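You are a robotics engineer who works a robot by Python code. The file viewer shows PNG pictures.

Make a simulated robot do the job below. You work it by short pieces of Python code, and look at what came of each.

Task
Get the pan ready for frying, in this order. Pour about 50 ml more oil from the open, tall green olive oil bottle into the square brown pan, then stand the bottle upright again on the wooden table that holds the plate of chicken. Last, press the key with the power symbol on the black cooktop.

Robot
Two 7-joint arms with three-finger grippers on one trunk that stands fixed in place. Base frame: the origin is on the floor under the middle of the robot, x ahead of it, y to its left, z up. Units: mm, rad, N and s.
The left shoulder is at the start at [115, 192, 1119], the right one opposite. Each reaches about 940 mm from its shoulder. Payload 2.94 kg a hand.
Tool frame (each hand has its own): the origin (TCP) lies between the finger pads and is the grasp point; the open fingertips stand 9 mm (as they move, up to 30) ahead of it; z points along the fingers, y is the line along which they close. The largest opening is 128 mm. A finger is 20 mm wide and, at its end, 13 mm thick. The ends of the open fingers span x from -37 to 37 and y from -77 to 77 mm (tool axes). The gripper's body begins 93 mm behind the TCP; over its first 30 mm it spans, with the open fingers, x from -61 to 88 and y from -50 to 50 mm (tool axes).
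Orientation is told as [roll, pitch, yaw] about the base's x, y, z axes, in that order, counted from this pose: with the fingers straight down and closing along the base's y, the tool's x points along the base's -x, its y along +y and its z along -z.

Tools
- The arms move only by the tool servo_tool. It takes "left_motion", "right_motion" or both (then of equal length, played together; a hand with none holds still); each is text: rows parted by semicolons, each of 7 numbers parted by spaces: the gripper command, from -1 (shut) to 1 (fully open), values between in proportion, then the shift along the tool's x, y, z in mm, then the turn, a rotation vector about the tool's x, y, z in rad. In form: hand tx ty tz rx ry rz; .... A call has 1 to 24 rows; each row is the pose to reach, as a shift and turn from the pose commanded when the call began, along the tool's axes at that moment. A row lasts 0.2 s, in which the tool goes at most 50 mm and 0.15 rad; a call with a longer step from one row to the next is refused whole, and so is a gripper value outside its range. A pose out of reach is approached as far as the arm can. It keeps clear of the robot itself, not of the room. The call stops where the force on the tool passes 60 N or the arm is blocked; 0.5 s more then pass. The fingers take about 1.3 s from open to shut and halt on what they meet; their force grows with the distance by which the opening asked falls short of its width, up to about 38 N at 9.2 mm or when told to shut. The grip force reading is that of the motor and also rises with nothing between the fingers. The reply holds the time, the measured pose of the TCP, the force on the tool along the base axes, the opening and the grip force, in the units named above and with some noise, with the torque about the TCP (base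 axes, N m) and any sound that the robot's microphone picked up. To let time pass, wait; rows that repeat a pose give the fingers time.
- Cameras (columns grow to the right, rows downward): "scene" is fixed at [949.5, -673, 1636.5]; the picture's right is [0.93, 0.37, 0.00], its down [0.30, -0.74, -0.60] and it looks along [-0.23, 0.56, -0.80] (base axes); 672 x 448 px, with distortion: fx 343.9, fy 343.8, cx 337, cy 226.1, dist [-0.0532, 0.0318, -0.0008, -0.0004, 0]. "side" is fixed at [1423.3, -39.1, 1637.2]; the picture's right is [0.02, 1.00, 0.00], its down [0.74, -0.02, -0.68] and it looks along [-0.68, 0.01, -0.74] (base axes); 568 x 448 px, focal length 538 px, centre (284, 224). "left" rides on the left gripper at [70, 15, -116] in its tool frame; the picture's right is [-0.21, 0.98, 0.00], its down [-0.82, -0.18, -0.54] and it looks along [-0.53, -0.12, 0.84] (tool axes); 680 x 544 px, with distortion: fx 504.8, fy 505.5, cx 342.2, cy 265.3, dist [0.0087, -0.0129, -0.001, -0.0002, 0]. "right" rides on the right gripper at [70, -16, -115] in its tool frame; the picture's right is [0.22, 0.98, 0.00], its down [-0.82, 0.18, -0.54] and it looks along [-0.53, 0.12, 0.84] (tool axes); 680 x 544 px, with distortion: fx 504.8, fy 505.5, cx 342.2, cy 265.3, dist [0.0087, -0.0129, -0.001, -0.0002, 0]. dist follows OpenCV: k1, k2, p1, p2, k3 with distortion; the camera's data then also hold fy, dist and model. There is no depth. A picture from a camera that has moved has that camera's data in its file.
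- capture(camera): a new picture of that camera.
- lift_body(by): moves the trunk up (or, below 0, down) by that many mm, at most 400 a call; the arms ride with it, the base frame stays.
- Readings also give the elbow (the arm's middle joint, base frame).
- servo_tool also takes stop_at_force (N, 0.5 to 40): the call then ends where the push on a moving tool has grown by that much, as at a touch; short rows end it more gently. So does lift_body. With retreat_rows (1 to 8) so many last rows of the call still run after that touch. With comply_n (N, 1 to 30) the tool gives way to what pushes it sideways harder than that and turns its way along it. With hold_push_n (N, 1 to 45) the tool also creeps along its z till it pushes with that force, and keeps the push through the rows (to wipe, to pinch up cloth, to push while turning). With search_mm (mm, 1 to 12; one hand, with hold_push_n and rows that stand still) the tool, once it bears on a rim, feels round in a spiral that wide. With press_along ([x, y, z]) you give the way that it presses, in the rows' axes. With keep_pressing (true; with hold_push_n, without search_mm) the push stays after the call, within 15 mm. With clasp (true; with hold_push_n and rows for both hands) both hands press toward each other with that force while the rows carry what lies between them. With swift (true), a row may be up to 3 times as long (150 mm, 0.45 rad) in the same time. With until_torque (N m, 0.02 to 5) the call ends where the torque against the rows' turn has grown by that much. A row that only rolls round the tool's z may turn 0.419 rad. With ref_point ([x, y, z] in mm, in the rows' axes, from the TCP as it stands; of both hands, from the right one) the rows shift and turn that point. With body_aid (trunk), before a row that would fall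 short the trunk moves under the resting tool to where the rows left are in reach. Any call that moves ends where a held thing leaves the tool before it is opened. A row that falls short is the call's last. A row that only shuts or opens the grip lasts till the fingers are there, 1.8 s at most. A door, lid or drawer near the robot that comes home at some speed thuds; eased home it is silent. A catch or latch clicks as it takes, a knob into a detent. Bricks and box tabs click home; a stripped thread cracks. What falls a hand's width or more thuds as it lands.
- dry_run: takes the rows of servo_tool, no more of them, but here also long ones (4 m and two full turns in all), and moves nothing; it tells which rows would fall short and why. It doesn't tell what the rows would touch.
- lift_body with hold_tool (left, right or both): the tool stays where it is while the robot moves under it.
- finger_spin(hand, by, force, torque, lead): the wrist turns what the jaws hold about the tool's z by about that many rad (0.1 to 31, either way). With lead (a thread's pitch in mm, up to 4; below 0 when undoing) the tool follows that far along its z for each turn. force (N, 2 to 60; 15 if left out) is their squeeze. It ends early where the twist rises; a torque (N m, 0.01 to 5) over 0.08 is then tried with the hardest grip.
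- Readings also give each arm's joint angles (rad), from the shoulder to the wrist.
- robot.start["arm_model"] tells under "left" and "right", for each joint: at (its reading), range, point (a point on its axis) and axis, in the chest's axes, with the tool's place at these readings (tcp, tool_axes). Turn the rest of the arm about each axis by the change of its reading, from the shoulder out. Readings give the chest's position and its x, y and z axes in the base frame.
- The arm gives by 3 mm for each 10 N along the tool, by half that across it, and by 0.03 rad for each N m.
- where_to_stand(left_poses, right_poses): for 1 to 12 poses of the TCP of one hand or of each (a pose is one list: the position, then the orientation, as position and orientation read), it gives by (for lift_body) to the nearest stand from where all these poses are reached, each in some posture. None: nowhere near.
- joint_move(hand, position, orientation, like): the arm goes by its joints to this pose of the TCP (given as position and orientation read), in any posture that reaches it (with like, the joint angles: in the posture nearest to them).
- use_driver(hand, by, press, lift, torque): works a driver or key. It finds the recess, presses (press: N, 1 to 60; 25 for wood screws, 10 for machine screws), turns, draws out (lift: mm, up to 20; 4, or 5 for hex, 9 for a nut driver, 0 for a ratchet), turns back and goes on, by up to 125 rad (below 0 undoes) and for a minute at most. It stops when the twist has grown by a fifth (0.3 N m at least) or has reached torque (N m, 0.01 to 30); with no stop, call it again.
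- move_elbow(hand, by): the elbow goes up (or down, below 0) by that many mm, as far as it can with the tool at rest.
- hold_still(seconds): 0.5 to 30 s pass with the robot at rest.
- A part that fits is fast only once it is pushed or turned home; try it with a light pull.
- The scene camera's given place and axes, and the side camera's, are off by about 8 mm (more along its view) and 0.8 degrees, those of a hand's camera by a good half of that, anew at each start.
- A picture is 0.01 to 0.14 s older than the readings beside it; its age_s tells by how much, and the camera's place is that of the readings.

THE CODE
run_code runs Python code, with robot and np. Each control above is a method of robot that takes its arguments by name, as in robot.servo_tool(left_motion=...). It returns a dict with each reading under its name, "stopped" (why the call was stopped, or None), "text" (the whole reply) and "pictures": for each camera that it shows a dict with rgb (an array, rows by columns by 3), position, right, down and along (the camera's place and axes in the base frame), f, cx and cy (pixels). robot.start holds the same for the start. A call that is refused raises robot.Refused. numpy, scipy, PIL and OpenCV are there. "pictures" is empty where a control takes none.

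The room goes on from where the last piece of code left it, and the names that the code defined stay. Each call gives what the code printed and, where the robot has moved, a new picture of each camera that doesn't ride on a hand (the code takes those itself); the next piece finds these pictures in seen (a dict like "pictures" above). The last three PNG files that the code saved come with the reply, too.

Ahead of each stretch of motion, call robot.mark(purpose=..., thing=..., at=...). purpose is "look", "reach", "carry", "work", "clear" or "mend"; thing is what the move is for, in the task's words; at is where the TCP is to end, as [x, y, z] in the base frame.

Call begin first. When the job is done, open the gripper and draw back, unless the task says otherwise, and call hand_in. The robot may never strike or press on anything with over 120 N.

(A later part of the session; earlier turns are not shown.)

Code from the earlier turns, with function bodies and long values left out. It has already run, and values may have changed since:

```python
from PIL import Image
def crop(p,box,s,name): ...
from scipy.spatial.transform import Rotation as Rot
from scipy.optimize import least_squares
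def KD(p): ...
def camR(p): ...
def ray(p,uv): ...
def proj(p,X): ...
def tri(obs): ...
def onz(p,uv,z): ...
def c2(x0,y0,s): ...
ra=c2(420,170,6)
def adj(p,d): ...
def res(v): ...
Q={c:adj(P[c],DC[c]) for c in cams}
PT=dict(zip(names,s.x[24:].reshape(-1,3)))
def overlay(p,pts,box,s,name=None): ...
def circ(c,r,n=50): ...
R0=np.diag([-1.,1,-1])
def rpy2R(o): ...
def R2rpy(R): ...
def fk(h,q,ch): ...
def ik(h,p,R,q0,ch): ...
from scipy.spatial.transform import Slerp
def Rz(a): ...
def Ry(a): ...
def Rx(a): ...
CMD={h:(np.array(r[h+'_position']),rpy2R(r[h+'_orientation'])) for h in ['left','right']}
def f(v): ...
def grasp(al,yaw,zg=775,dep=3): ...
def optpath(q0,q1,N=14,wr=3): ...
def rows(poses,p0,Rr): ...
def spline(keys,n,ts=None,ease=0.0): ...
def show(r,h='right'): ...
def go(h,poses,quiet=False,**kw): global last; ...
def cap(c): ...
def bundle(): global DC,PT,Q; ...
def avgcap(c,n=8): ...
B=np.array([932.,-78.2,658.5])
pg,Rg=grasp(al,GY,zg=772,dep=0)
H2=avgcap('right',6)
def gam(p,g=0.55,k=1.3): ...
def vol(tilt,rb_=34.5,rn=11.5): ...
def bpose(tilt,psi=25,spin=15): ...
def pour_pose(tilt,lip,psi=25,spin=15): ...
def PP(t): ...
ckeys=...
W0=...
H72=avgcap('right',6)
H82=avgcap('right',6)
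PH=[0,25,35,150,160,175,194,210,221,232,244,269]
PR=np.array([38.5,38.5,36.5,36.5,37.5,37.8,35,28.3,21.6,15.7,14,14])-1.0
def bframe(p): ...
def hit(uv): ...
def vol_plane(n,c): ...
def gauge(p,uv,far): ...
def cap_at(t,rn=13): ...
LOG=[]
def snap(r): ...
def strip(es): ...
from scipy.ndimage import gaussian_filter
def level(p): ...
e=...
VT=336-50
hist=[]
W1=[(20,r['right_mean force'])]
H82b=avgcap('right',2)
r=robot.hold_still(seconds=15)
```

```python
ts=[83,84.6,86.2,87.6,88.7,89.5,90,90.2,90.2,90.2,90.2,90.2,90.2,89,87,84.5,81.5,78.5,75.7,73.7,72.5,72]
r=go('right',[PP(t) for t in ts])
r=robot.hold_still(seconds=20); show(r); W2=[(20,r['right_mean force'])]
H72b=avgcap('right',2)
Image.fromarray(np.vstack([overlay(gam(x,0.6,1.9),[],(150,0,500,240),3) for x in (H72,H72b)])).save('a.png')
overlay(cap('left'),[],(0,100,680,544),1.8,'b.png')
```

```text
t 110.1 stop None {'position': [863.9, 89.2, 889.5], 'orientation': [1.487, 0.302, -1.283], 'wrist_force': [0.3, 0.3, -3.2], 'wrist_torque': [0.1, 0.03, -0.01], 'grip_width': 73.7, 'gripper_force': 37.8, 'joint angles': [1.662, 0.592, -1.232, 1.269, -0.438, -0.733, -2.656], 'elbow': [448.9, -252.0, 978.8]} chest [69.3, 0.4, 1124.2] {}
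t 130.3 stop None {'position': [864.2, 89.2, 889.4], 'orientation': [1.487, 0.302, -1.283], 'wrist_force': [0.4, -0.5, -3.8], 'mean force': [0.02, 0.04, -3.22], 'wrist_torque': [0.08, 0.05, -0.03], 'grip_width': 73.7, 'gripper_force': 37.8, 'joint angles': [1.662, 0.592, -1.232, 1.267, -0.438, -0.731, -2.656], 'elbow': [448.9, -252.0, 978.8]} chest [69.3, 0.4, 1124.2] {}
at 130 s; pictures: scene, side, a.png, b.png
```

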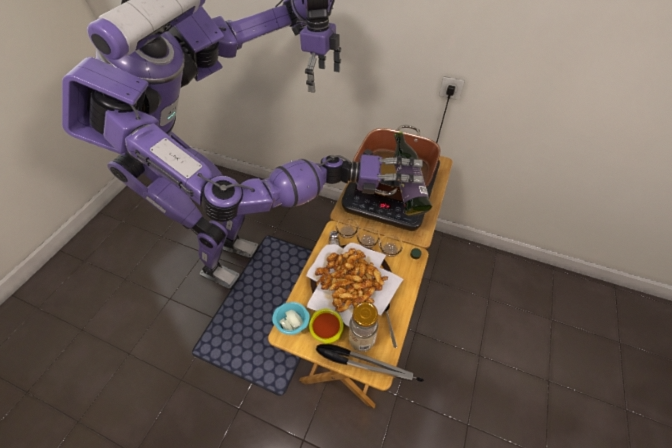

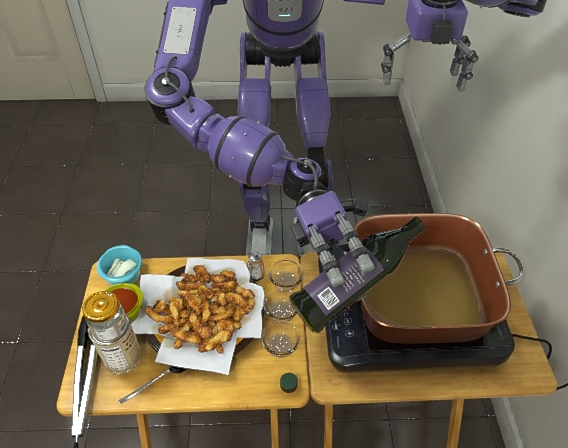

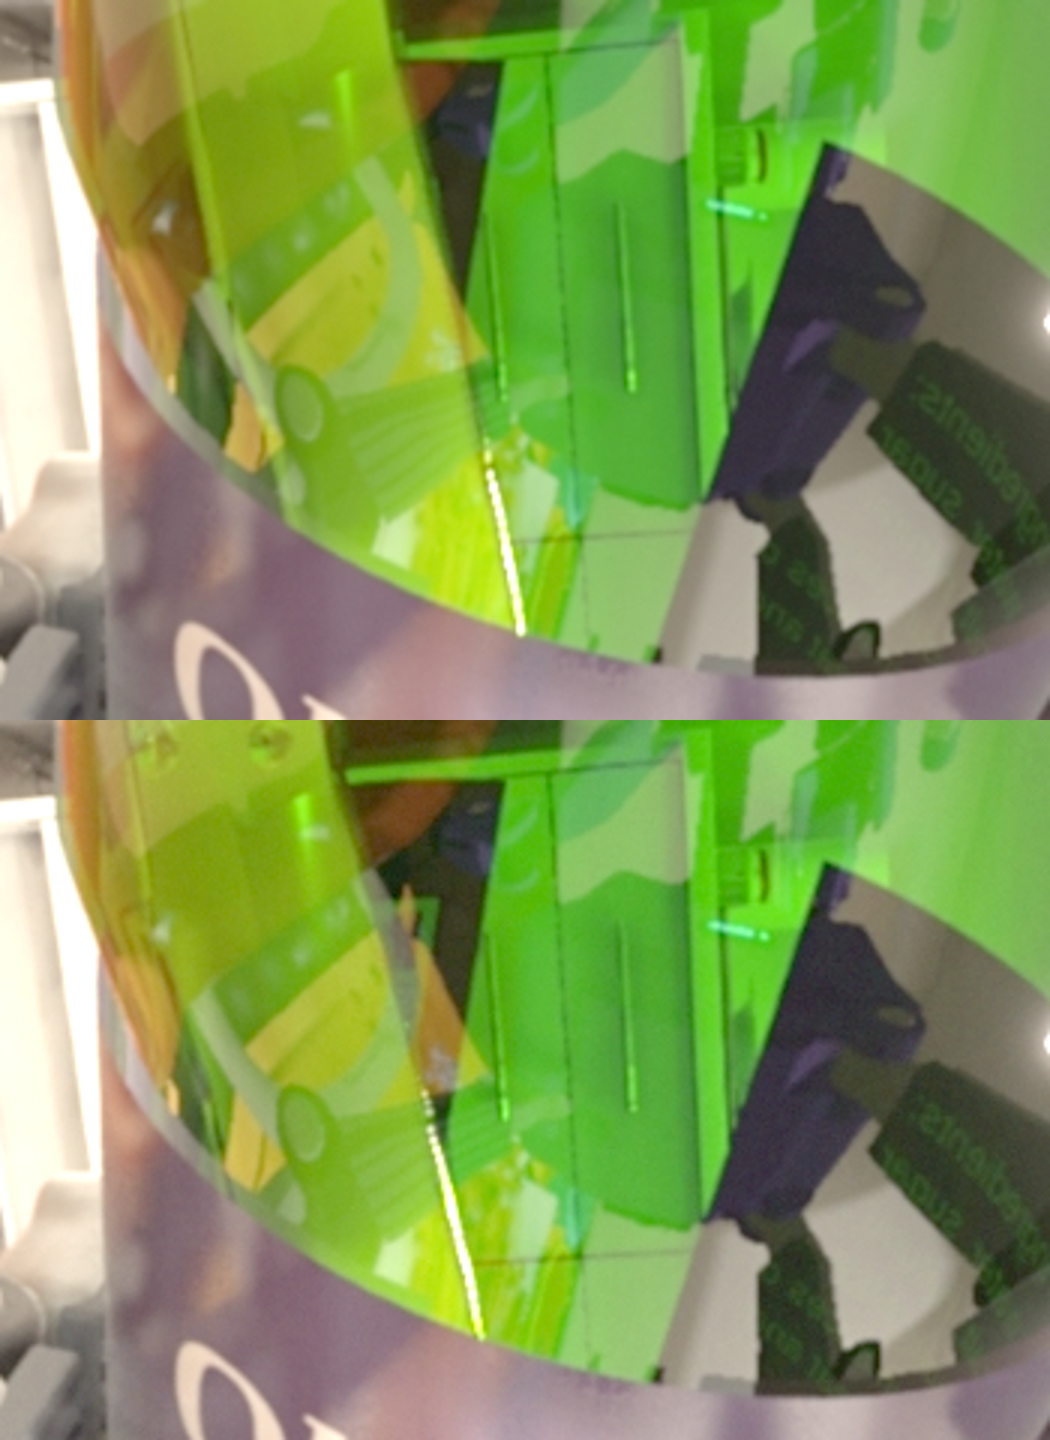

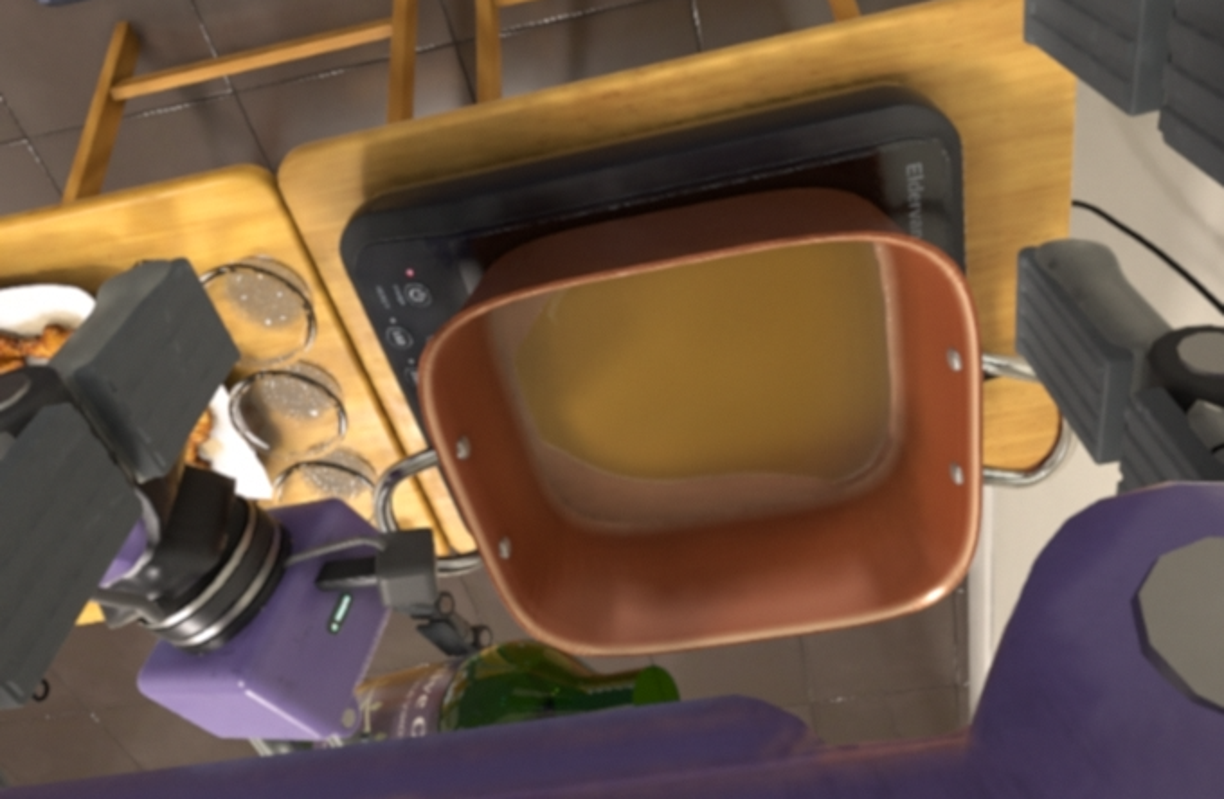

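```python
print(gauge(H72,(150+505/3,550/3),1),gauge(H72b,(150+463/3,550/3),1),gauge(H72,(281,10),1),gauge(H72b,(150+329/3,10),1))
bk=ckeys[::-1][:-1]+[(pg+[0,0,8],Rg)]
path=[(-1,p,R) for p,R in spline(bk,20,ease=0.7)]
down=[(-1,pg+[0,0,z],Rg) for z in (5,3,1.5,0,-1,-2)]
d=robot.dry_run(right_motion=rows(path+down[-1:],*CMD['right']))['text']; print(d)
if 'every' in d:
    robot.mark(purpose='carry',thing='olive oil bottle',at=[float(x) for x in pg])
    r=go('right',path)
    if not r['stopped']:
        r=go('right',down,stop_at_force=4)
    Image.fromarray(np.hstack([H2['rgb'],cap('right')['rgb']])).save('c.png')
```

```text
(np.float64(348.4), np.float64(-42.51), np.float64(72.15)) (np.float64(295.1), np.float64(-46.69), np.float64(72.25)) (np.float64(343.8), np.float64(-42.89), np.float64(72.15)) (np.float64(294.1), np.float64(-46.78), np.float64(72.25))
every row is in reach
t 134.8 stop None {'position': [931.0, -78.2, 780.0], 'orientation': [0.005, 1.311, -2.962], 'wrist_force': [-0.4, 0.2, -3.4], 'wrist_torque': [-0.03, 0.02, 0.03], 'grip_width': 73.7, 'gripper_force': 37.7, 'joint angles': [1.405, 0.503, -0.658, 0.899, -0.326, -0.344, -1.932], 'elbow': [406.6, -255.5, 902.3]} chest [69.3, 0.4, 1124.2] {}
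t 136.9 stop stopped in row 6 (right hand): the force on the tool changed by as much as was asked; the commanded pose now lies on the row's line, as far along as the tool got {'position': [932.2, -78.0, 772.6], 'orientation': [-0.001, 1.312, -2.968], 'wrist_force': [-0.1, 0.3, 0.3], 'wrist_torque': [0.05, 0.02, 0.01], 'grip_width': 73.7, 'gripper_force': 37.4, 'joint angles': [1.4, 0.483, -0.639, 0.869, -0.367, -0.323, -1.915], 'elbow': [401.2, -248.0, 903.3]} chest [68.9, 0.4, 1124.2] {}
at 137 s; pictures: scene, side, c.png
```

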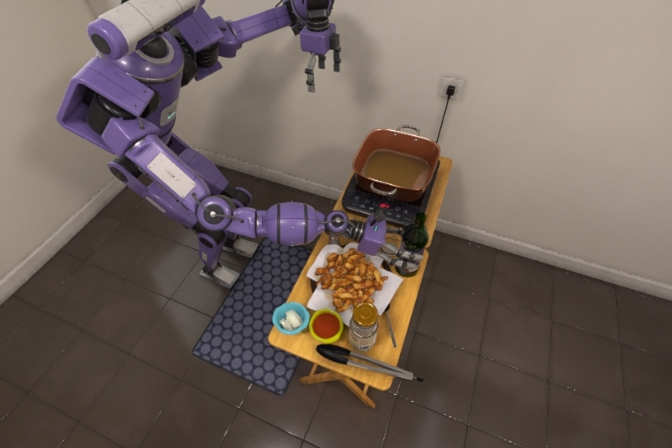

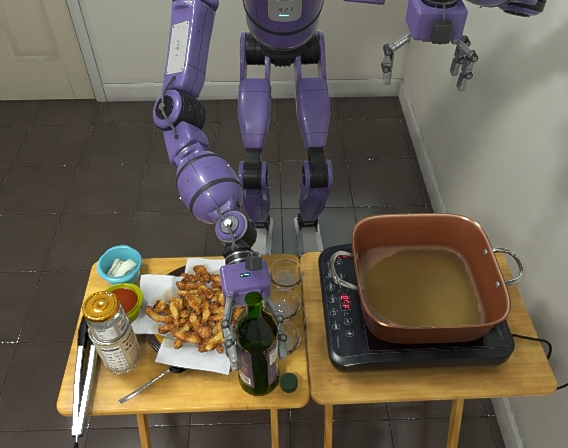

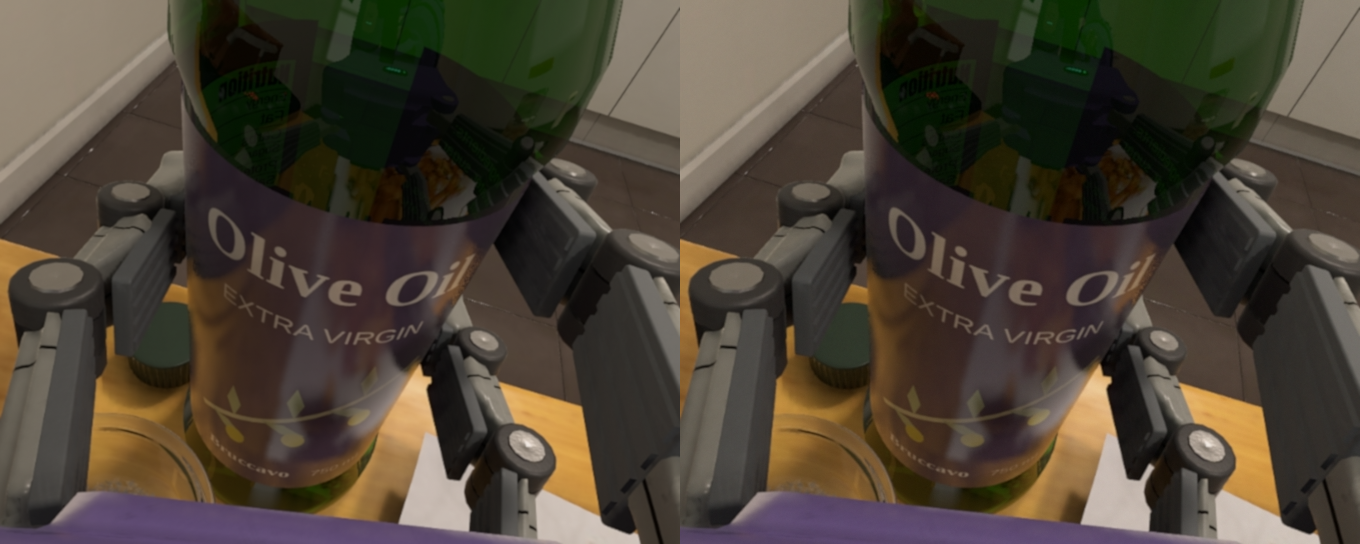

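```python
KEY=PT['power'].copy()
def rsq(hw,rc,z,c=(783.5,251.5)):
    out=[]
    for i,(sx,sy) in enumerate([(1,1),(-1,1),(-1,-1),(1,-1)]):
        a=np.linspace(i*np.pi/2,(i+1)*np.pi/2,16); out+=list(np.c_[c[0]+sx*(hw-rc)+rc*np.cos(a),c[1]+sy*(hw-rc)+rc*np.sin(a),0*a+z])
    for t in np.linspace(-(hw-rc),hw-rc,24): out+=[[c[0]+t,c[1]-hw,z],[c[0]+t,c[1]+hw,z],[c[0]-hw,c[1]+t,z],[c[0]+hw,c[1]+t,z]]
    return np.array(out)
PAN=np.vstack([rsq(np.interp(z,[718,813],[126,139]),58,z) for z in np.linspace(718,813,14)])
a=np.linspace(0,np.pi,30); HND=np.c_[785.5+45*np.cos(a),116-54*np.sin(a)**0.7,0*a+803]
OBST=np.vstack([PAN,HND,HND+[0,0,6],HND-[0,0,6]])
BOT=np.vstack([circ(B+[0,0,z],np.interp(z,PH,PR)+1,30) for z in range(0,270,8)])
def handpts(w):
    zt=np.interp(w,[0,60,128],[29,30,9]); o=[]
    for xs,sg in [((-37,-27,-17),1),((17,27,37),1),((-10,0,10),-1)]:
        for x in xs:
            for z in np.arange(zt,-93,-6):
                yi=np.interp(z,[-93,zt-62],[22,w/2]); th=13 if z>zt-20 else 21
                o+=[[x,sg*yi,z],[x,sg*(yi+th),z]]
    for x in np.linspace(-61,88,10):
        for y in np.linspace(-50,50,7):
            for z in (-93,-125,-160): o.append([x,y,z])
    return np.array(o)
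from scipy.spatial import cKDTree
T1,T2=cKDTree(OBST),cKDTree(BOT)
Rk=Rz(-8)@Rx(28)@Ry(-22)@R0@Rz(180); print(Rk)
TIP=np.array([-34,9.5,29]); pk=KEY-Rk@TIP
ppk=pk+np.array([0,-8,25.]); print(pk,ppk)
p0,Rc=CMD['right']
Rmid=Slerp([0,1],Rot.from_matrix([Rg,Rk]))([0.1,0.7]).as_matrix()
ks=[(p0,Rc),(p0-65*Rg[:,2],Rg),(np.array([800,-88,808.]),Rmid[0]),(np.array([728,-10,808.]),Rmid[1]),(ppk,Rk)]
sp=spline(ks,18,ts=[0,.19,.39,.72,1],ease=0.6)
gs=[1]*6+[-1]*12
path=[(1,p0,Rc)]+[(g,p,R) for g,(p,R) in zip(gs,sp)]
for i,(p,R) in enumerate(sp+[(pk,Rk)]):
    w=np.interp(i,[9,15.5],[128,0]); X=p+handpts(w)@R.T
    print(i,p,round(w),'pan',round(T1.query(X)[0].min()),'bottle',round(T2.query(X)[0].min()),'zmin',round(X[:,2].min()))
print(robot.dry_run(right_motion=rows(path+[(-1,pk,Rk)],*CMD['right']))['text'])
overlay(Q['right'],[rsq(126,58,718),rsq(139,58,813),HND],(420,170,600,400),5,'a.png')
overlay(Q['left'],[rsq(126,58,718),rsq(139,58,813),HND],(170,180,400,470),4,'b.png')
```

```text
[[ 0.89 -0.12  0.43]
 [-0.3  -0.87  0.38]
 [ 0.33 -0.47 -0.82]]
[713.13  84.15 755.7 ] [713.13  76.15 780.7 ]
0 [923.54 -79.71 774.92] 128 pan 89 bottle 28 zmin 737
1 [911.7  -82.   778.09] 128 pan 85 bottle 28 zmin 740
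2 [896.88 -84.72 782.1 ] 128 pan 81 bottle 30 zmin 744
3 [879.1  -87.64 786.98] 128 pan 78 bottle 36 zmin 749
4 [858.24 -90.43 792.84] 128 pan 77 bottle 47 zmin 754
5 [834.93 -92.02 799.34] 128 pan 74 bottle 63 zmin 759
6 [810.88 -90.46 805.54] 128 pan 72 bottle 79 zmin 764
7 [788.21 -83.5  810.28] 128 pan 68 bottle 92 zmin 765
8 [768.34 -70.65 812.9 ] 128 pan 58 bottle 103 zmin 764
9 [751.75 -53.35 813.38] 128 pan 47 bottle 112 zmin 761
10 [738.64 -33.42 811.84] 108 pan 40 bottle 117 zmin 756
11 [729.03 -12.73 808.55] 89 pan 29 bottle 124 zmin 750
12 [722.63   7.13 803.92] 69 pan 17 bottle 133 zmin 745
13 [718.64  25.49 798.56] 49 pan 11 bottle 145 zmin 742
14 [716.22  41.95 793.11] 30 pan 14 bottle 159 zmin 742
15 [714.74  56.14 788.08] 10 pan 19 bottle 159 zmin 742
16 [713.77  67.67 783.85] 0 pan 15 bottle 158 zmin 741
17 [713.13  76.15 780.7 ] 0 pan 12 bottle 158 zmin 739
18 [713.13  84.15 755.7 ] 0 pan 13 bottle 157 zmin 714
every row is in reach
at 137 s; pictures: scene, side, a.png, b.png
```

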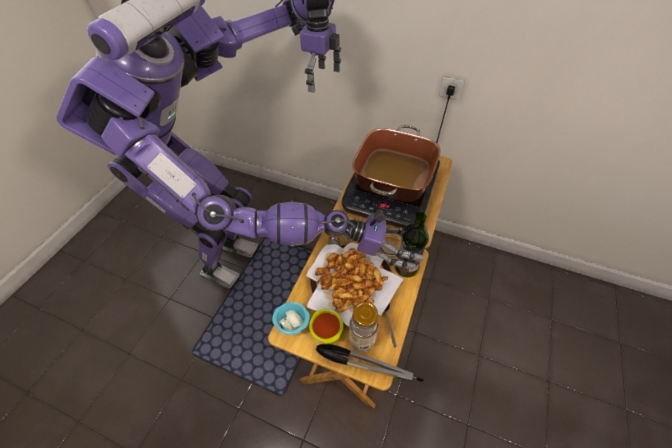

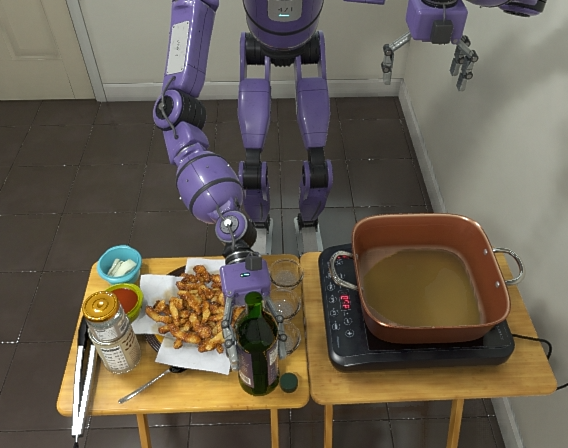

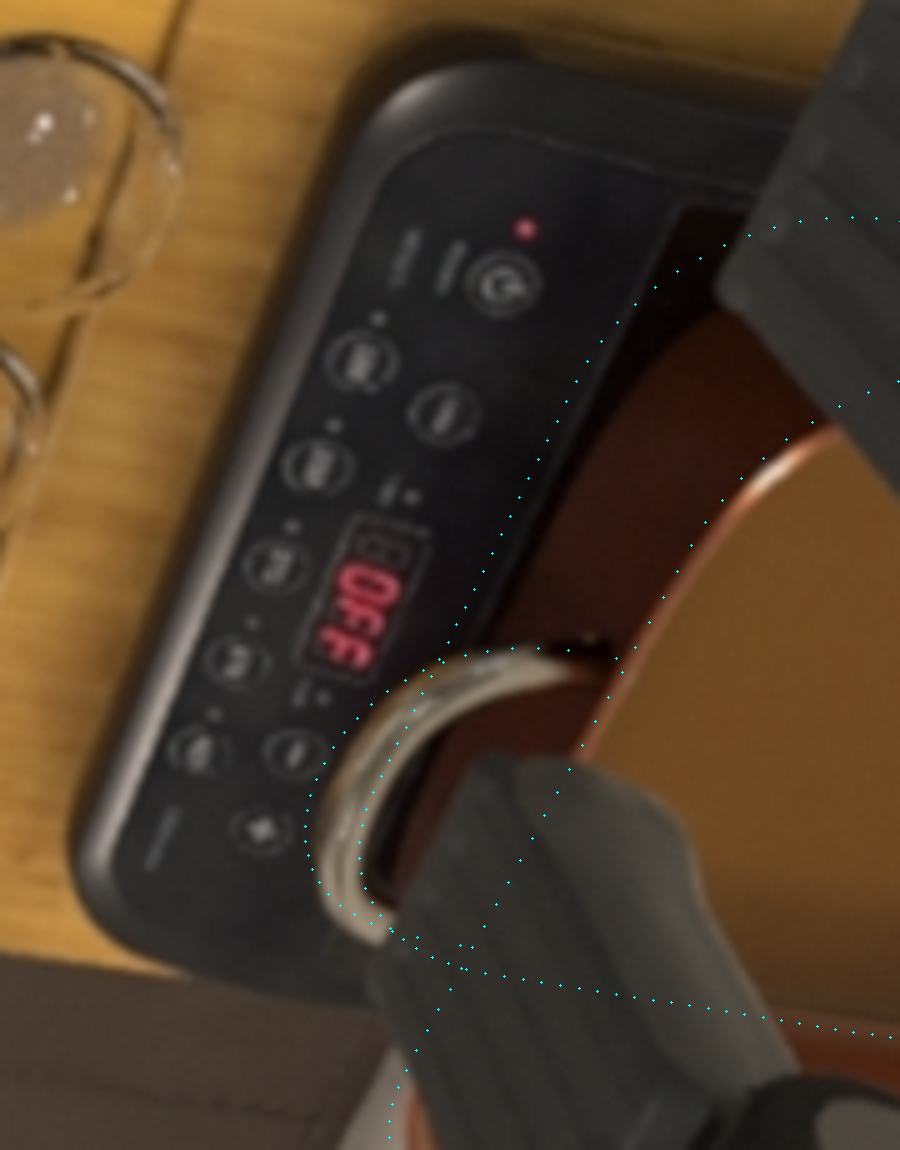

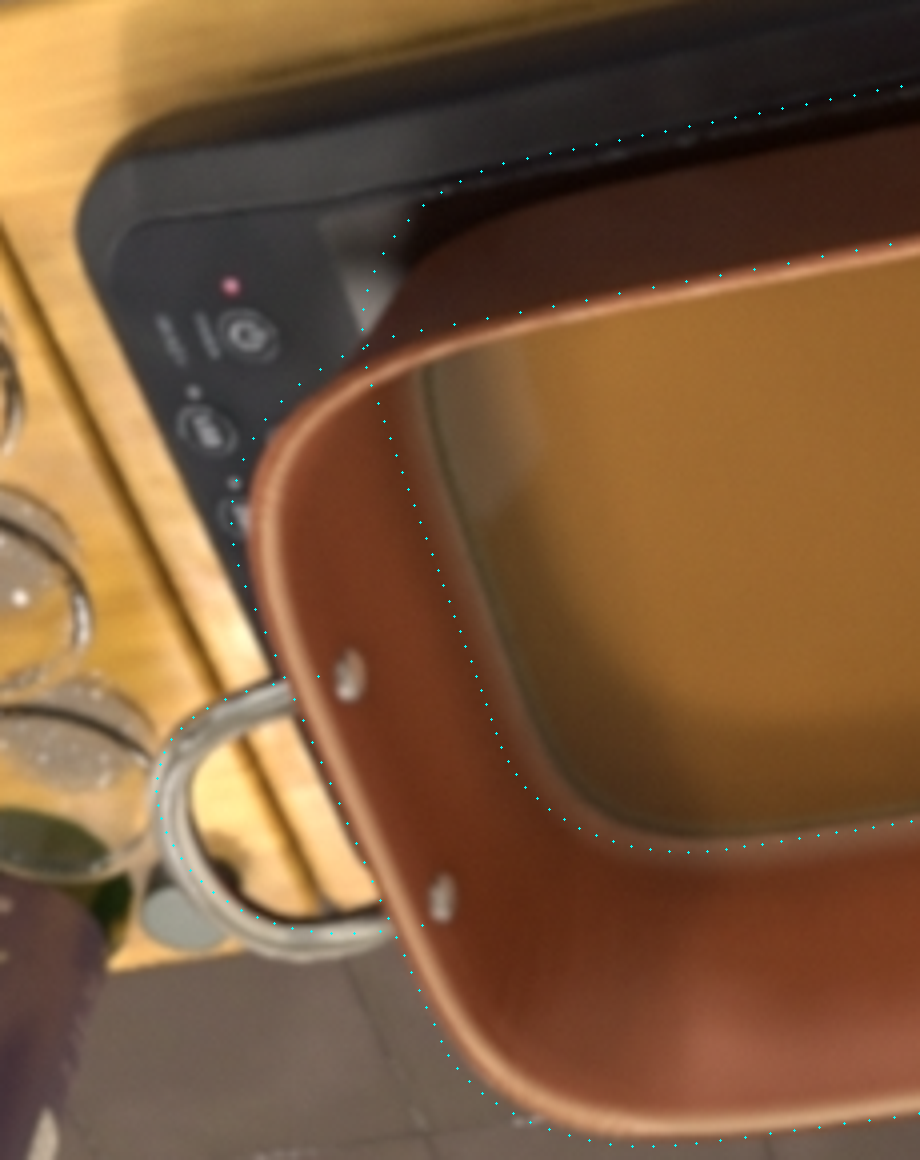

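```python
Rk=Rz(-16)@Rx(32)@Ry(-24)@R0@Rz(180); print(Rk)
pk=KEY-Rk@TIP; ppk=pk+np.array([-6,-12,20.])
Rmid=Slerp([0,1],Rot.from_matrix([Rg,Rk]))([0.08,0.72]).as_matrix()
ks=[(p0,Rc),(p0-65*Rg[:,2],Rg),(np.array([800,-91,805.]),Rmid[0]),(np.array([718,-22,798.]),Rmid[1]),(ppk,Rk)]
sp=spline(ks,18,ts=[0,.19,.39,.72,1],ease=0.6)
path=[(1,p0,Rc)]+[(g,p,R) for g,(p,R) in zip(gs,sp)]
cl=[]
for i,(p,R) in enumerate(sp+[(pk,Rk)]):
    w=np.interp(i,[9,15.5],[128,0]); X=p+handpts(w)@R.T
    cl.append((round(T1.query(X)[0].min()),round(T2.query(X)[0].min()),round(np.linalg.norm(X-PT['salt'],axis=1).min()),round(X[:,2].min())))
print(cl)
d=robot.dry_run(right_motion=rows(path+[(-1,pk-[0,0,6],Rk)],*CMD['right']))['text']; print(d)
if 'every' in d and min(c[0] for c in cl)>=14:
    robot.mark(purpose='clear',thing='olive oil bottle',at=[800,-91,805])
    r=go('right',path[:1])
    if r['right_grip_width']>120:
        robot.mark(purpose='reach',thing='power key',at=[float(x) for x in ppk])
        r=go('right',path[1:])
    def tippts(r):
        pm,Rm=np.array(r['right_position']),rpy2R(r['right_orientation'])
        t=np.linspace(0,1,6)[:,None]; c=np.array([[-37,0,29],[-17,0,29],[-17,13,29],[-37,13,29],[-37,0,29.],[-37,0,10]])
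        return [pm+np.vstack([c[i]+(c[i+1]-c[i])*t for i in range(5)])@Rm.T]
    HK=cap('right'); LK=cap('left'); SK=cap('scene')
    overlay(HK,tippts(r)+[circ(KEY,9.5,24)],(0,0,680,544),1.8,'a.png')
    overlay(LK,tippts(r)+[circ(KEY,9.5,24)],(130,190,290,340),7,'b.png')
    overlay(SK,tippts(r)+[circ(KEY,9.5,24)],(300,140,440,290),7,'c.png')
```

```text
[[ 0.82 -0.23  0.52]
 [-0.46 -0.82  0.35]
 [ 0.34 -0.53 -0.77]]
[(89, 27, 74, 737), (84, 28, 64, 740), (80, 29, 54, 744), (78, 36, 46, 749), (77, 47, 47, 754), (75, 64, 48, 758), (74, 81, 49, 762), (71, 97, 55, 761), (64, 112, 69, 756), (55, 125, 59, 750), (50, 131, 34, 743), (42, 138, 26, 738), (33, 145, 49, 733), (27, 154, 74, 732), (28, 165, 96, 733), (32, 175, 115, 735), (31, 183, 121, 735), (27, 183, 122, 733), (17, 178, 113, 713)]
every row is in reach
t 138.0 stop None {'position': [932.1, -77.9, 772.5], 'orientation': [-0.006, 1.312, -2.971], 'wrist_force': [-0.5, 0.5, 0.5], 'mean force': [-0.03, -0.19, -0.05], 'wrist_torque': [0.0, -0.01, 0.01], 'grip_width': 128.0, 'gripper_force': 0.1, 'joint angles': [1.4, 0.483, -0.639, 0.869, -0.367, -0.321, -1.915], 'elbow': [401.2, -248.0, 903.3]} chest [68.9, 0.4, 1124.2] {}
t 142.1 stop None {'position': [700.9, 67.8, 775.8], 'orientation': [-0.597, 0.352, 2.629], 'wrist_force': [-0.2, -0.7, -0.3], 'wrist_torque': [-0.03, -0.02, -0.02], 'grip_width': 0.1, 'gripper_force': 0.0, 'joint angles': [1.283, 0.51, -0.616, 1.649, 0.55, -1.264, -1.773], 'elbow': [374.4, -270.1, 871.3]} chest [69.1, 0.4, 1123.6] {}
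at 143 s; pictures: scene, side, a.png, b.png, c.png
```

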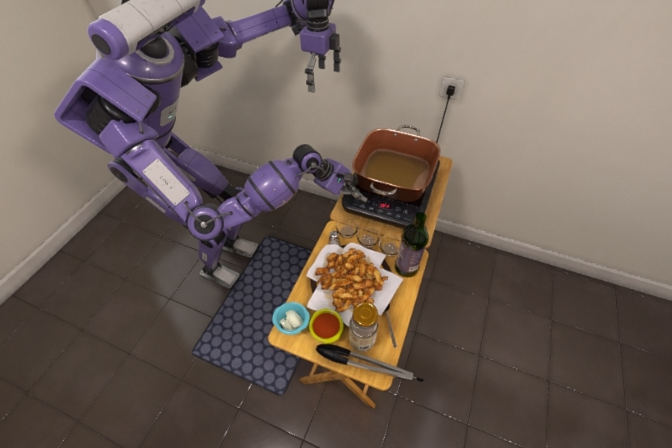

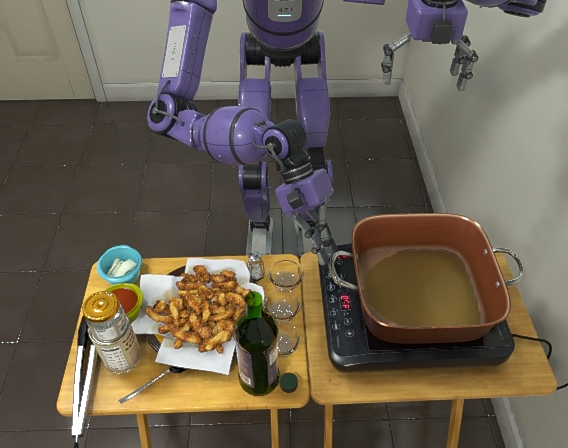

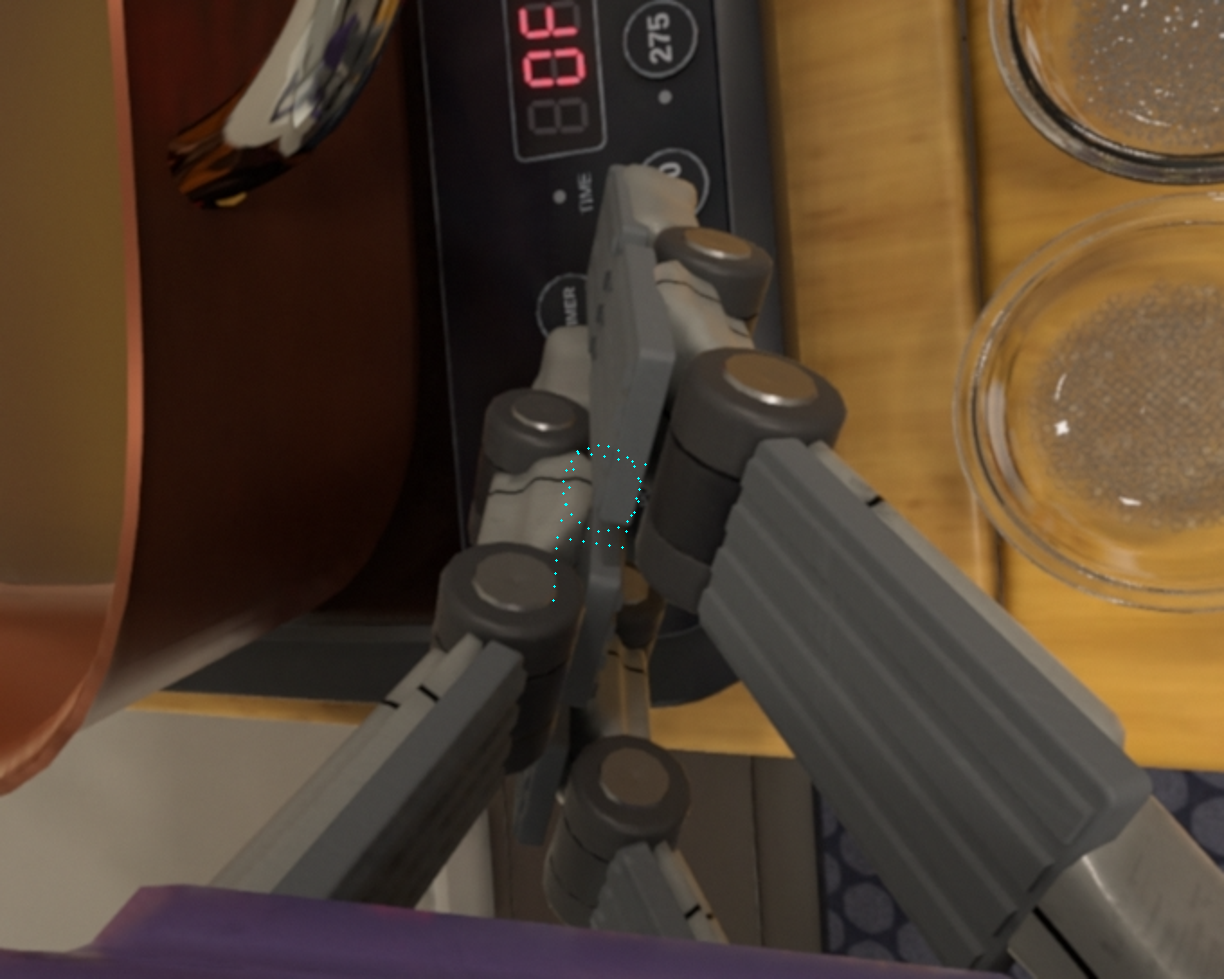

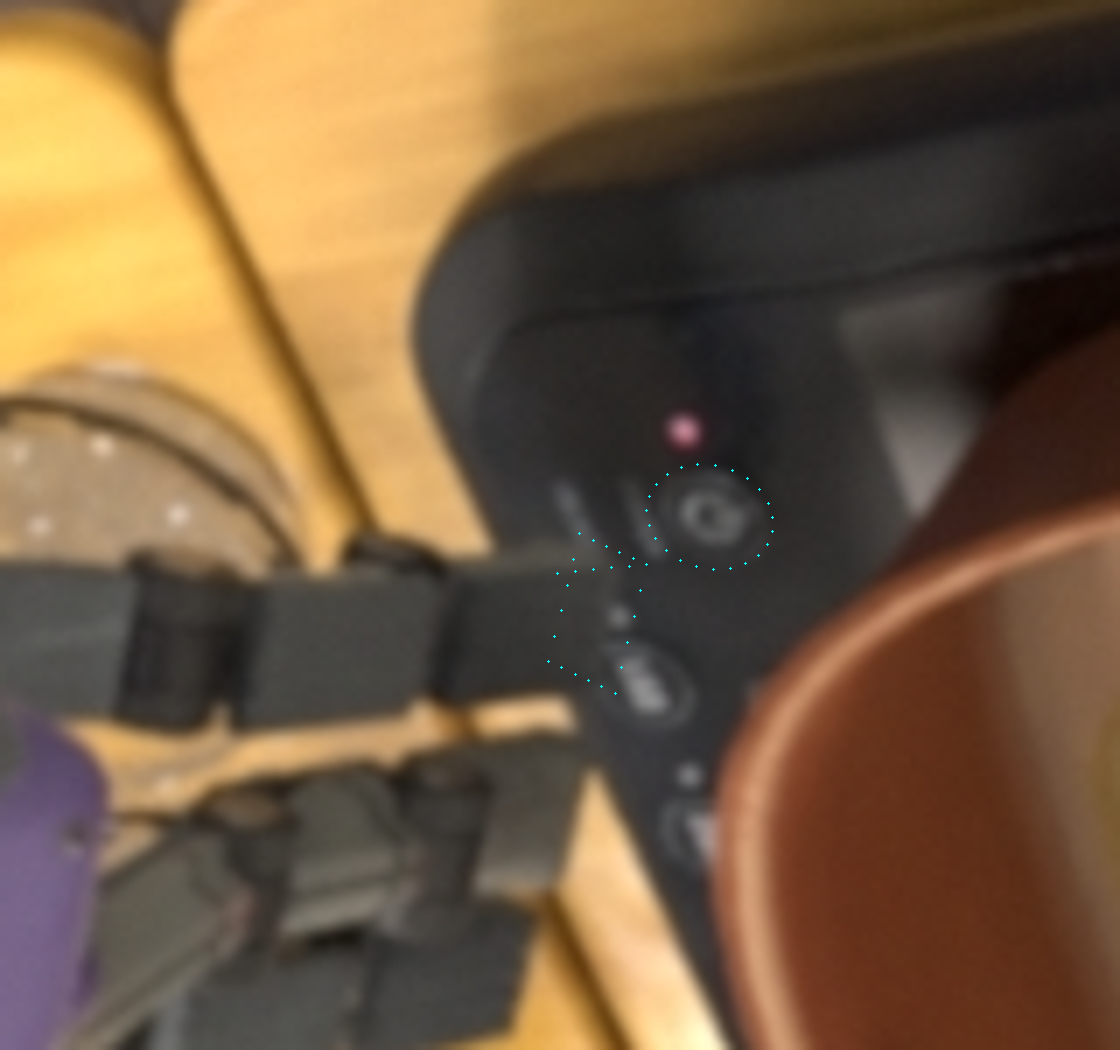

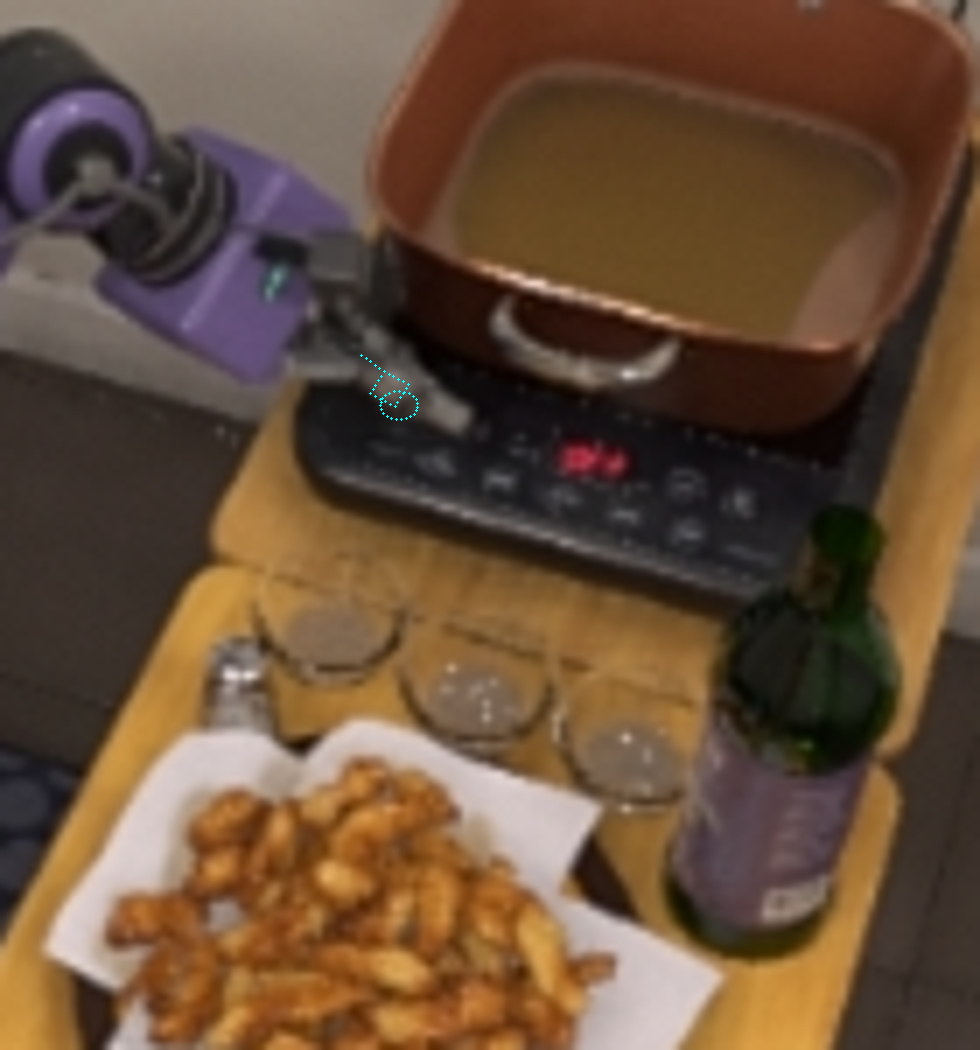

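```python
pm,Rm=np.array(r['right_position']),rpy2R(r['right_orientation'])
k8=c2(0,0,1.8)
for nm,a,b in [('k3',(660,38),(332,680)),('k2',(672,187),(381,560)),('timer',(573,314),(533,497)),('timedot',(559,197),(494,597)),('dot3',(665,97),(351,632))]:
    print(nm,*tri([(HK,k8(*a)),(Q['right'],ra(*b))]),PT.get(nm))
for zt in [20,23,26,29]:
    print(zt,proj(HK,pm+np.array([[37,0,zt],[37,13,zt],[10,-13,zt]])@Rm.T).ravel()*1.8,((proj(LK,pm+np.array([[-37,0,zt],[-10,0,zt],[37,0,zt],[17,0,zt]])@Rm.T)-[130,190])*7).ravel())
LKa=avgcap('left',5)
overlay(gam(LKa,1,2.6),[],(170,235,260,345),10,'a.png')
overlay(HK,[],(280,70,440,230),6,'b.png')
```

```text
k3 [801.11  86.16 689.73] [1.22 1.22] [788.28  74.79 711.75]
k2 [761.36  80.06 702.03] [1.54 1.54] [756.48  74.08 711.26]
timer [733.13  99.91 715.37] [1.72 1.72] None
timedot [759.84 102.58 713.42] [1.78 1.78] None
dot3 [784.65  83.44 695.04] [1.37 1.37] None
20 [647.18 171.63 733.23 190.86 528.24 324.03] [ 605.09  568.62  561.9   744.77  488.79 1042.66  519.58  917.22]
23 [646.39 166.35 730.86 185.29 529.55 316.61] [ 619.18  567.24  576.07  742.49  503.08 1038.88  533.83  914.07]
26 [645.63 161.27 728.57 179.92 530.81 309.43] [ 633.12  565.89  590.09  740.23  517.22 1035.14  547.92  910.95]
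29 [644.89 156.37 726.36 174.74 532.04 302.49] [ 646.91  564.54  603.97  737.99  531.23 1031.44  561.87  907.86]
at 145 s; pictures: a.png, b.png
```

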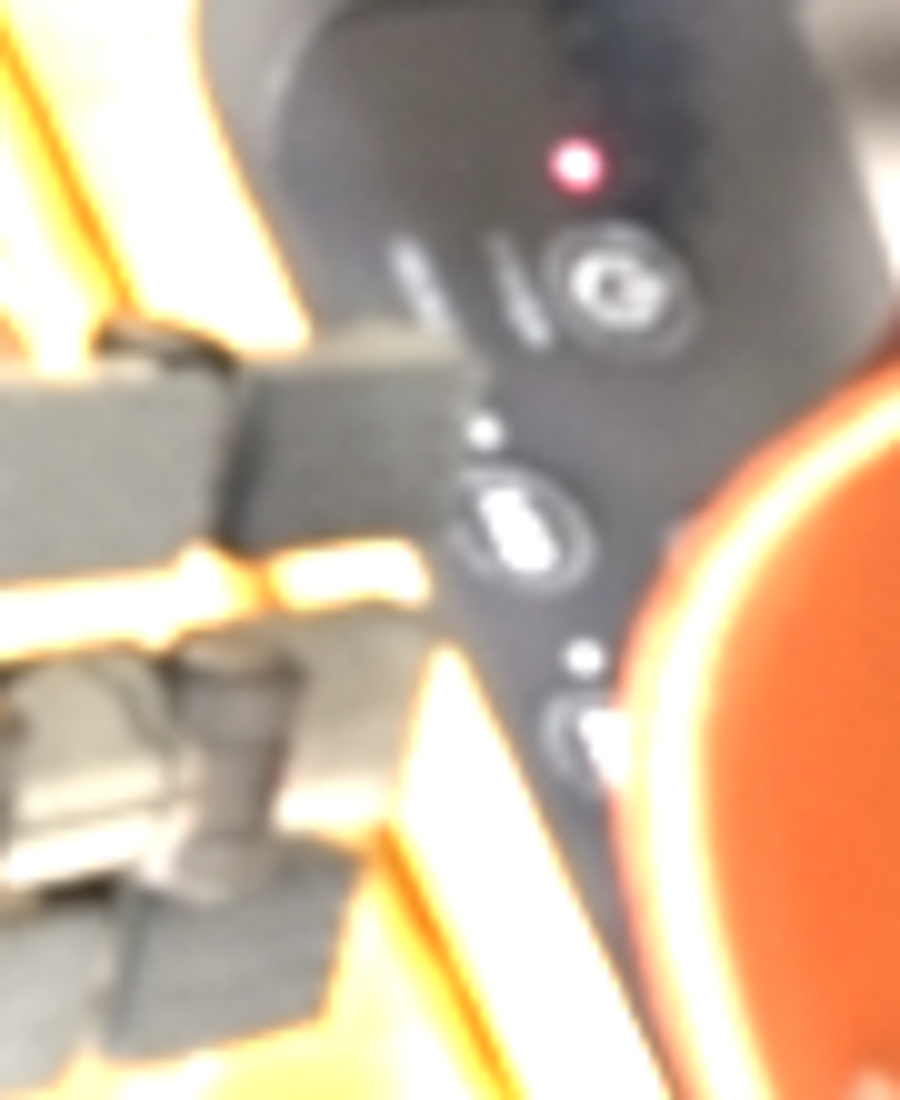

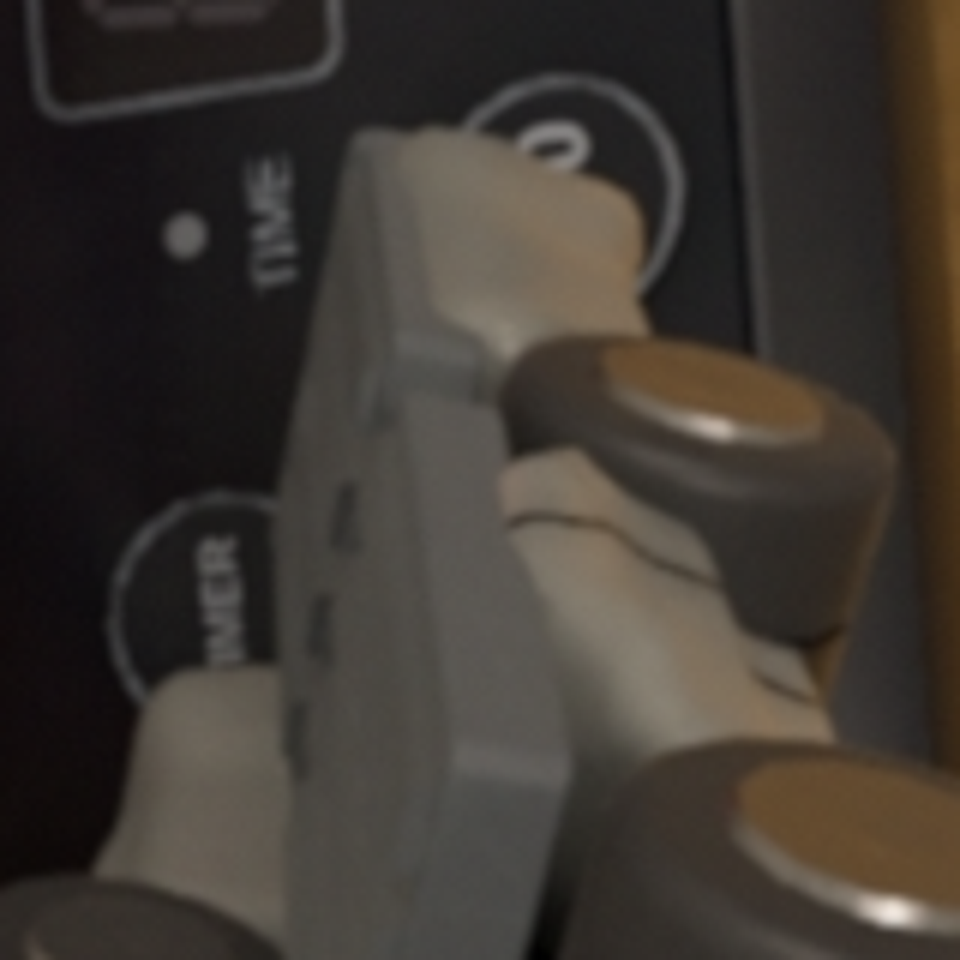

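```python
offs=[]
for a,b,z in [((660,38),(332,680),711.7),((672,187),(381,560),711.3),((573,314),(533,497),716.3),((559,197),(494,597),716.5)]:
    offs.append(onz(HK,k8(*a),z)-onz(Q['right'],ra(*b),z))
print(np.array(offs)); off=np.mean(offs,axis=0)*0.5
TIP=np.array([-35.5,6,22]); pk=KEY+off-Rk@TIP; print(pk)
nrm=np.array([0,-0.17,0.985])
app=[(-1,ppk+(pk+10*nrm-ppk)*t,Rk) for t in (0.35,0.75,1)]
press=[(-1,pk+s*nrm,Rk) for s in (7,4.5,2.5,1,-0.5,-2,-3.5,-5,-6.5)]
back=[(-1,pk+s*nrm+np.array([-0.2,-0.3,0])*max(0,s),Rk) for s in (-0.5,8,15)]
X=press[-1][1]+handpts(0)@Rk.T; print(T1.query(X)[0].min())
if np.linalg.norm(off)<4:
    robot.mark(purpose='work',thing='power key',at=[float(x) for x in pk])
    r=go('right',app+press+back,stop_at_force=4,retreat_rows=3); print(r['text'])
    overlay(cap('right'),[],(0,0,680,544),1.5,'a.png')
    overlay(cap('side'),[],(290,220,400,380),6,'b.png')
    overlay(cap('left'),[],(130,190,290,340),6,'c.png')
```

```text
[[1.5  3.9  0.  ]
 [1.57 3.93 0.  ]
 [0.95 3.87 0.  ]
 [1.69 3.98 0.  ]]
[713.73  79.93 748.73]
17.0983474808492
t 149.0 stop None {'position': [709.9, 72.7, 770.0], 'orientation': [-0.596, 0.353, 2.629], 'wrist_force': [-0.8, 0.6, -0.7], 'wrist_torque': [-0.01, 0.01, 0.0], 'grip_width': 0.1, 'gripper_force': 0.2, 'joint angles': [1.299, 0.497, -0.628, 1.604, 0.552, -1.236, -1.78], 'elbow': [376.8, -267.0, 876.9]} chest [69.0, 0.3, 1123.6] {'heard': 'click'}
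time_s: 149.0
left_position: [503.2, 257.5, 1051.4]
left_orientation: [0.001, 0.0, -0.002]
left_wrist_force: [-0.3, -0.1, -0.7]
left_wrist_torque: [0.0, -0.01, -0.02]
left_grip_width: 127.9
left_gripper_force: 0.0
left_joint angles: [1.595, 1.456, -0.452, 2.007, 1.812, -2.011, 1.007]
left_elbow: [316.3, 495.2, 1141.6]
right_position: [709.9, 72.7, 770.0]
right_orientation: [-0.596, 0.353, 2.629]
right_wrist_force: [-0.8, 0.6, -0.7]
right_wrist_torque: [-0.01, 0.01, 0.0]
right_grip_width: 0.1
right_gripper_force: 0.2
right_joint angles: [1.299, 0.497, -0.628, 1.604, 0.552, -1.236, -1.78]
right_elbow: [376.8, -267.0, 876.9]
right joints allow a turn about the tool's z of: [3.316, -1.571]
a touch in row 10; it went on from row 13
trunk travel left (down, up): [-328.0, 219.0]
chest position: [69.0, 0.3, 1123.6]
chest axes: [[0.8371, 0.0001, -0.547], [0.0, 1.0, 0.0001], [0.547, 0.0, 0.8371]]
heard: click
at 150 s; pictures: scene, side, a.png, b.png, c.png
```

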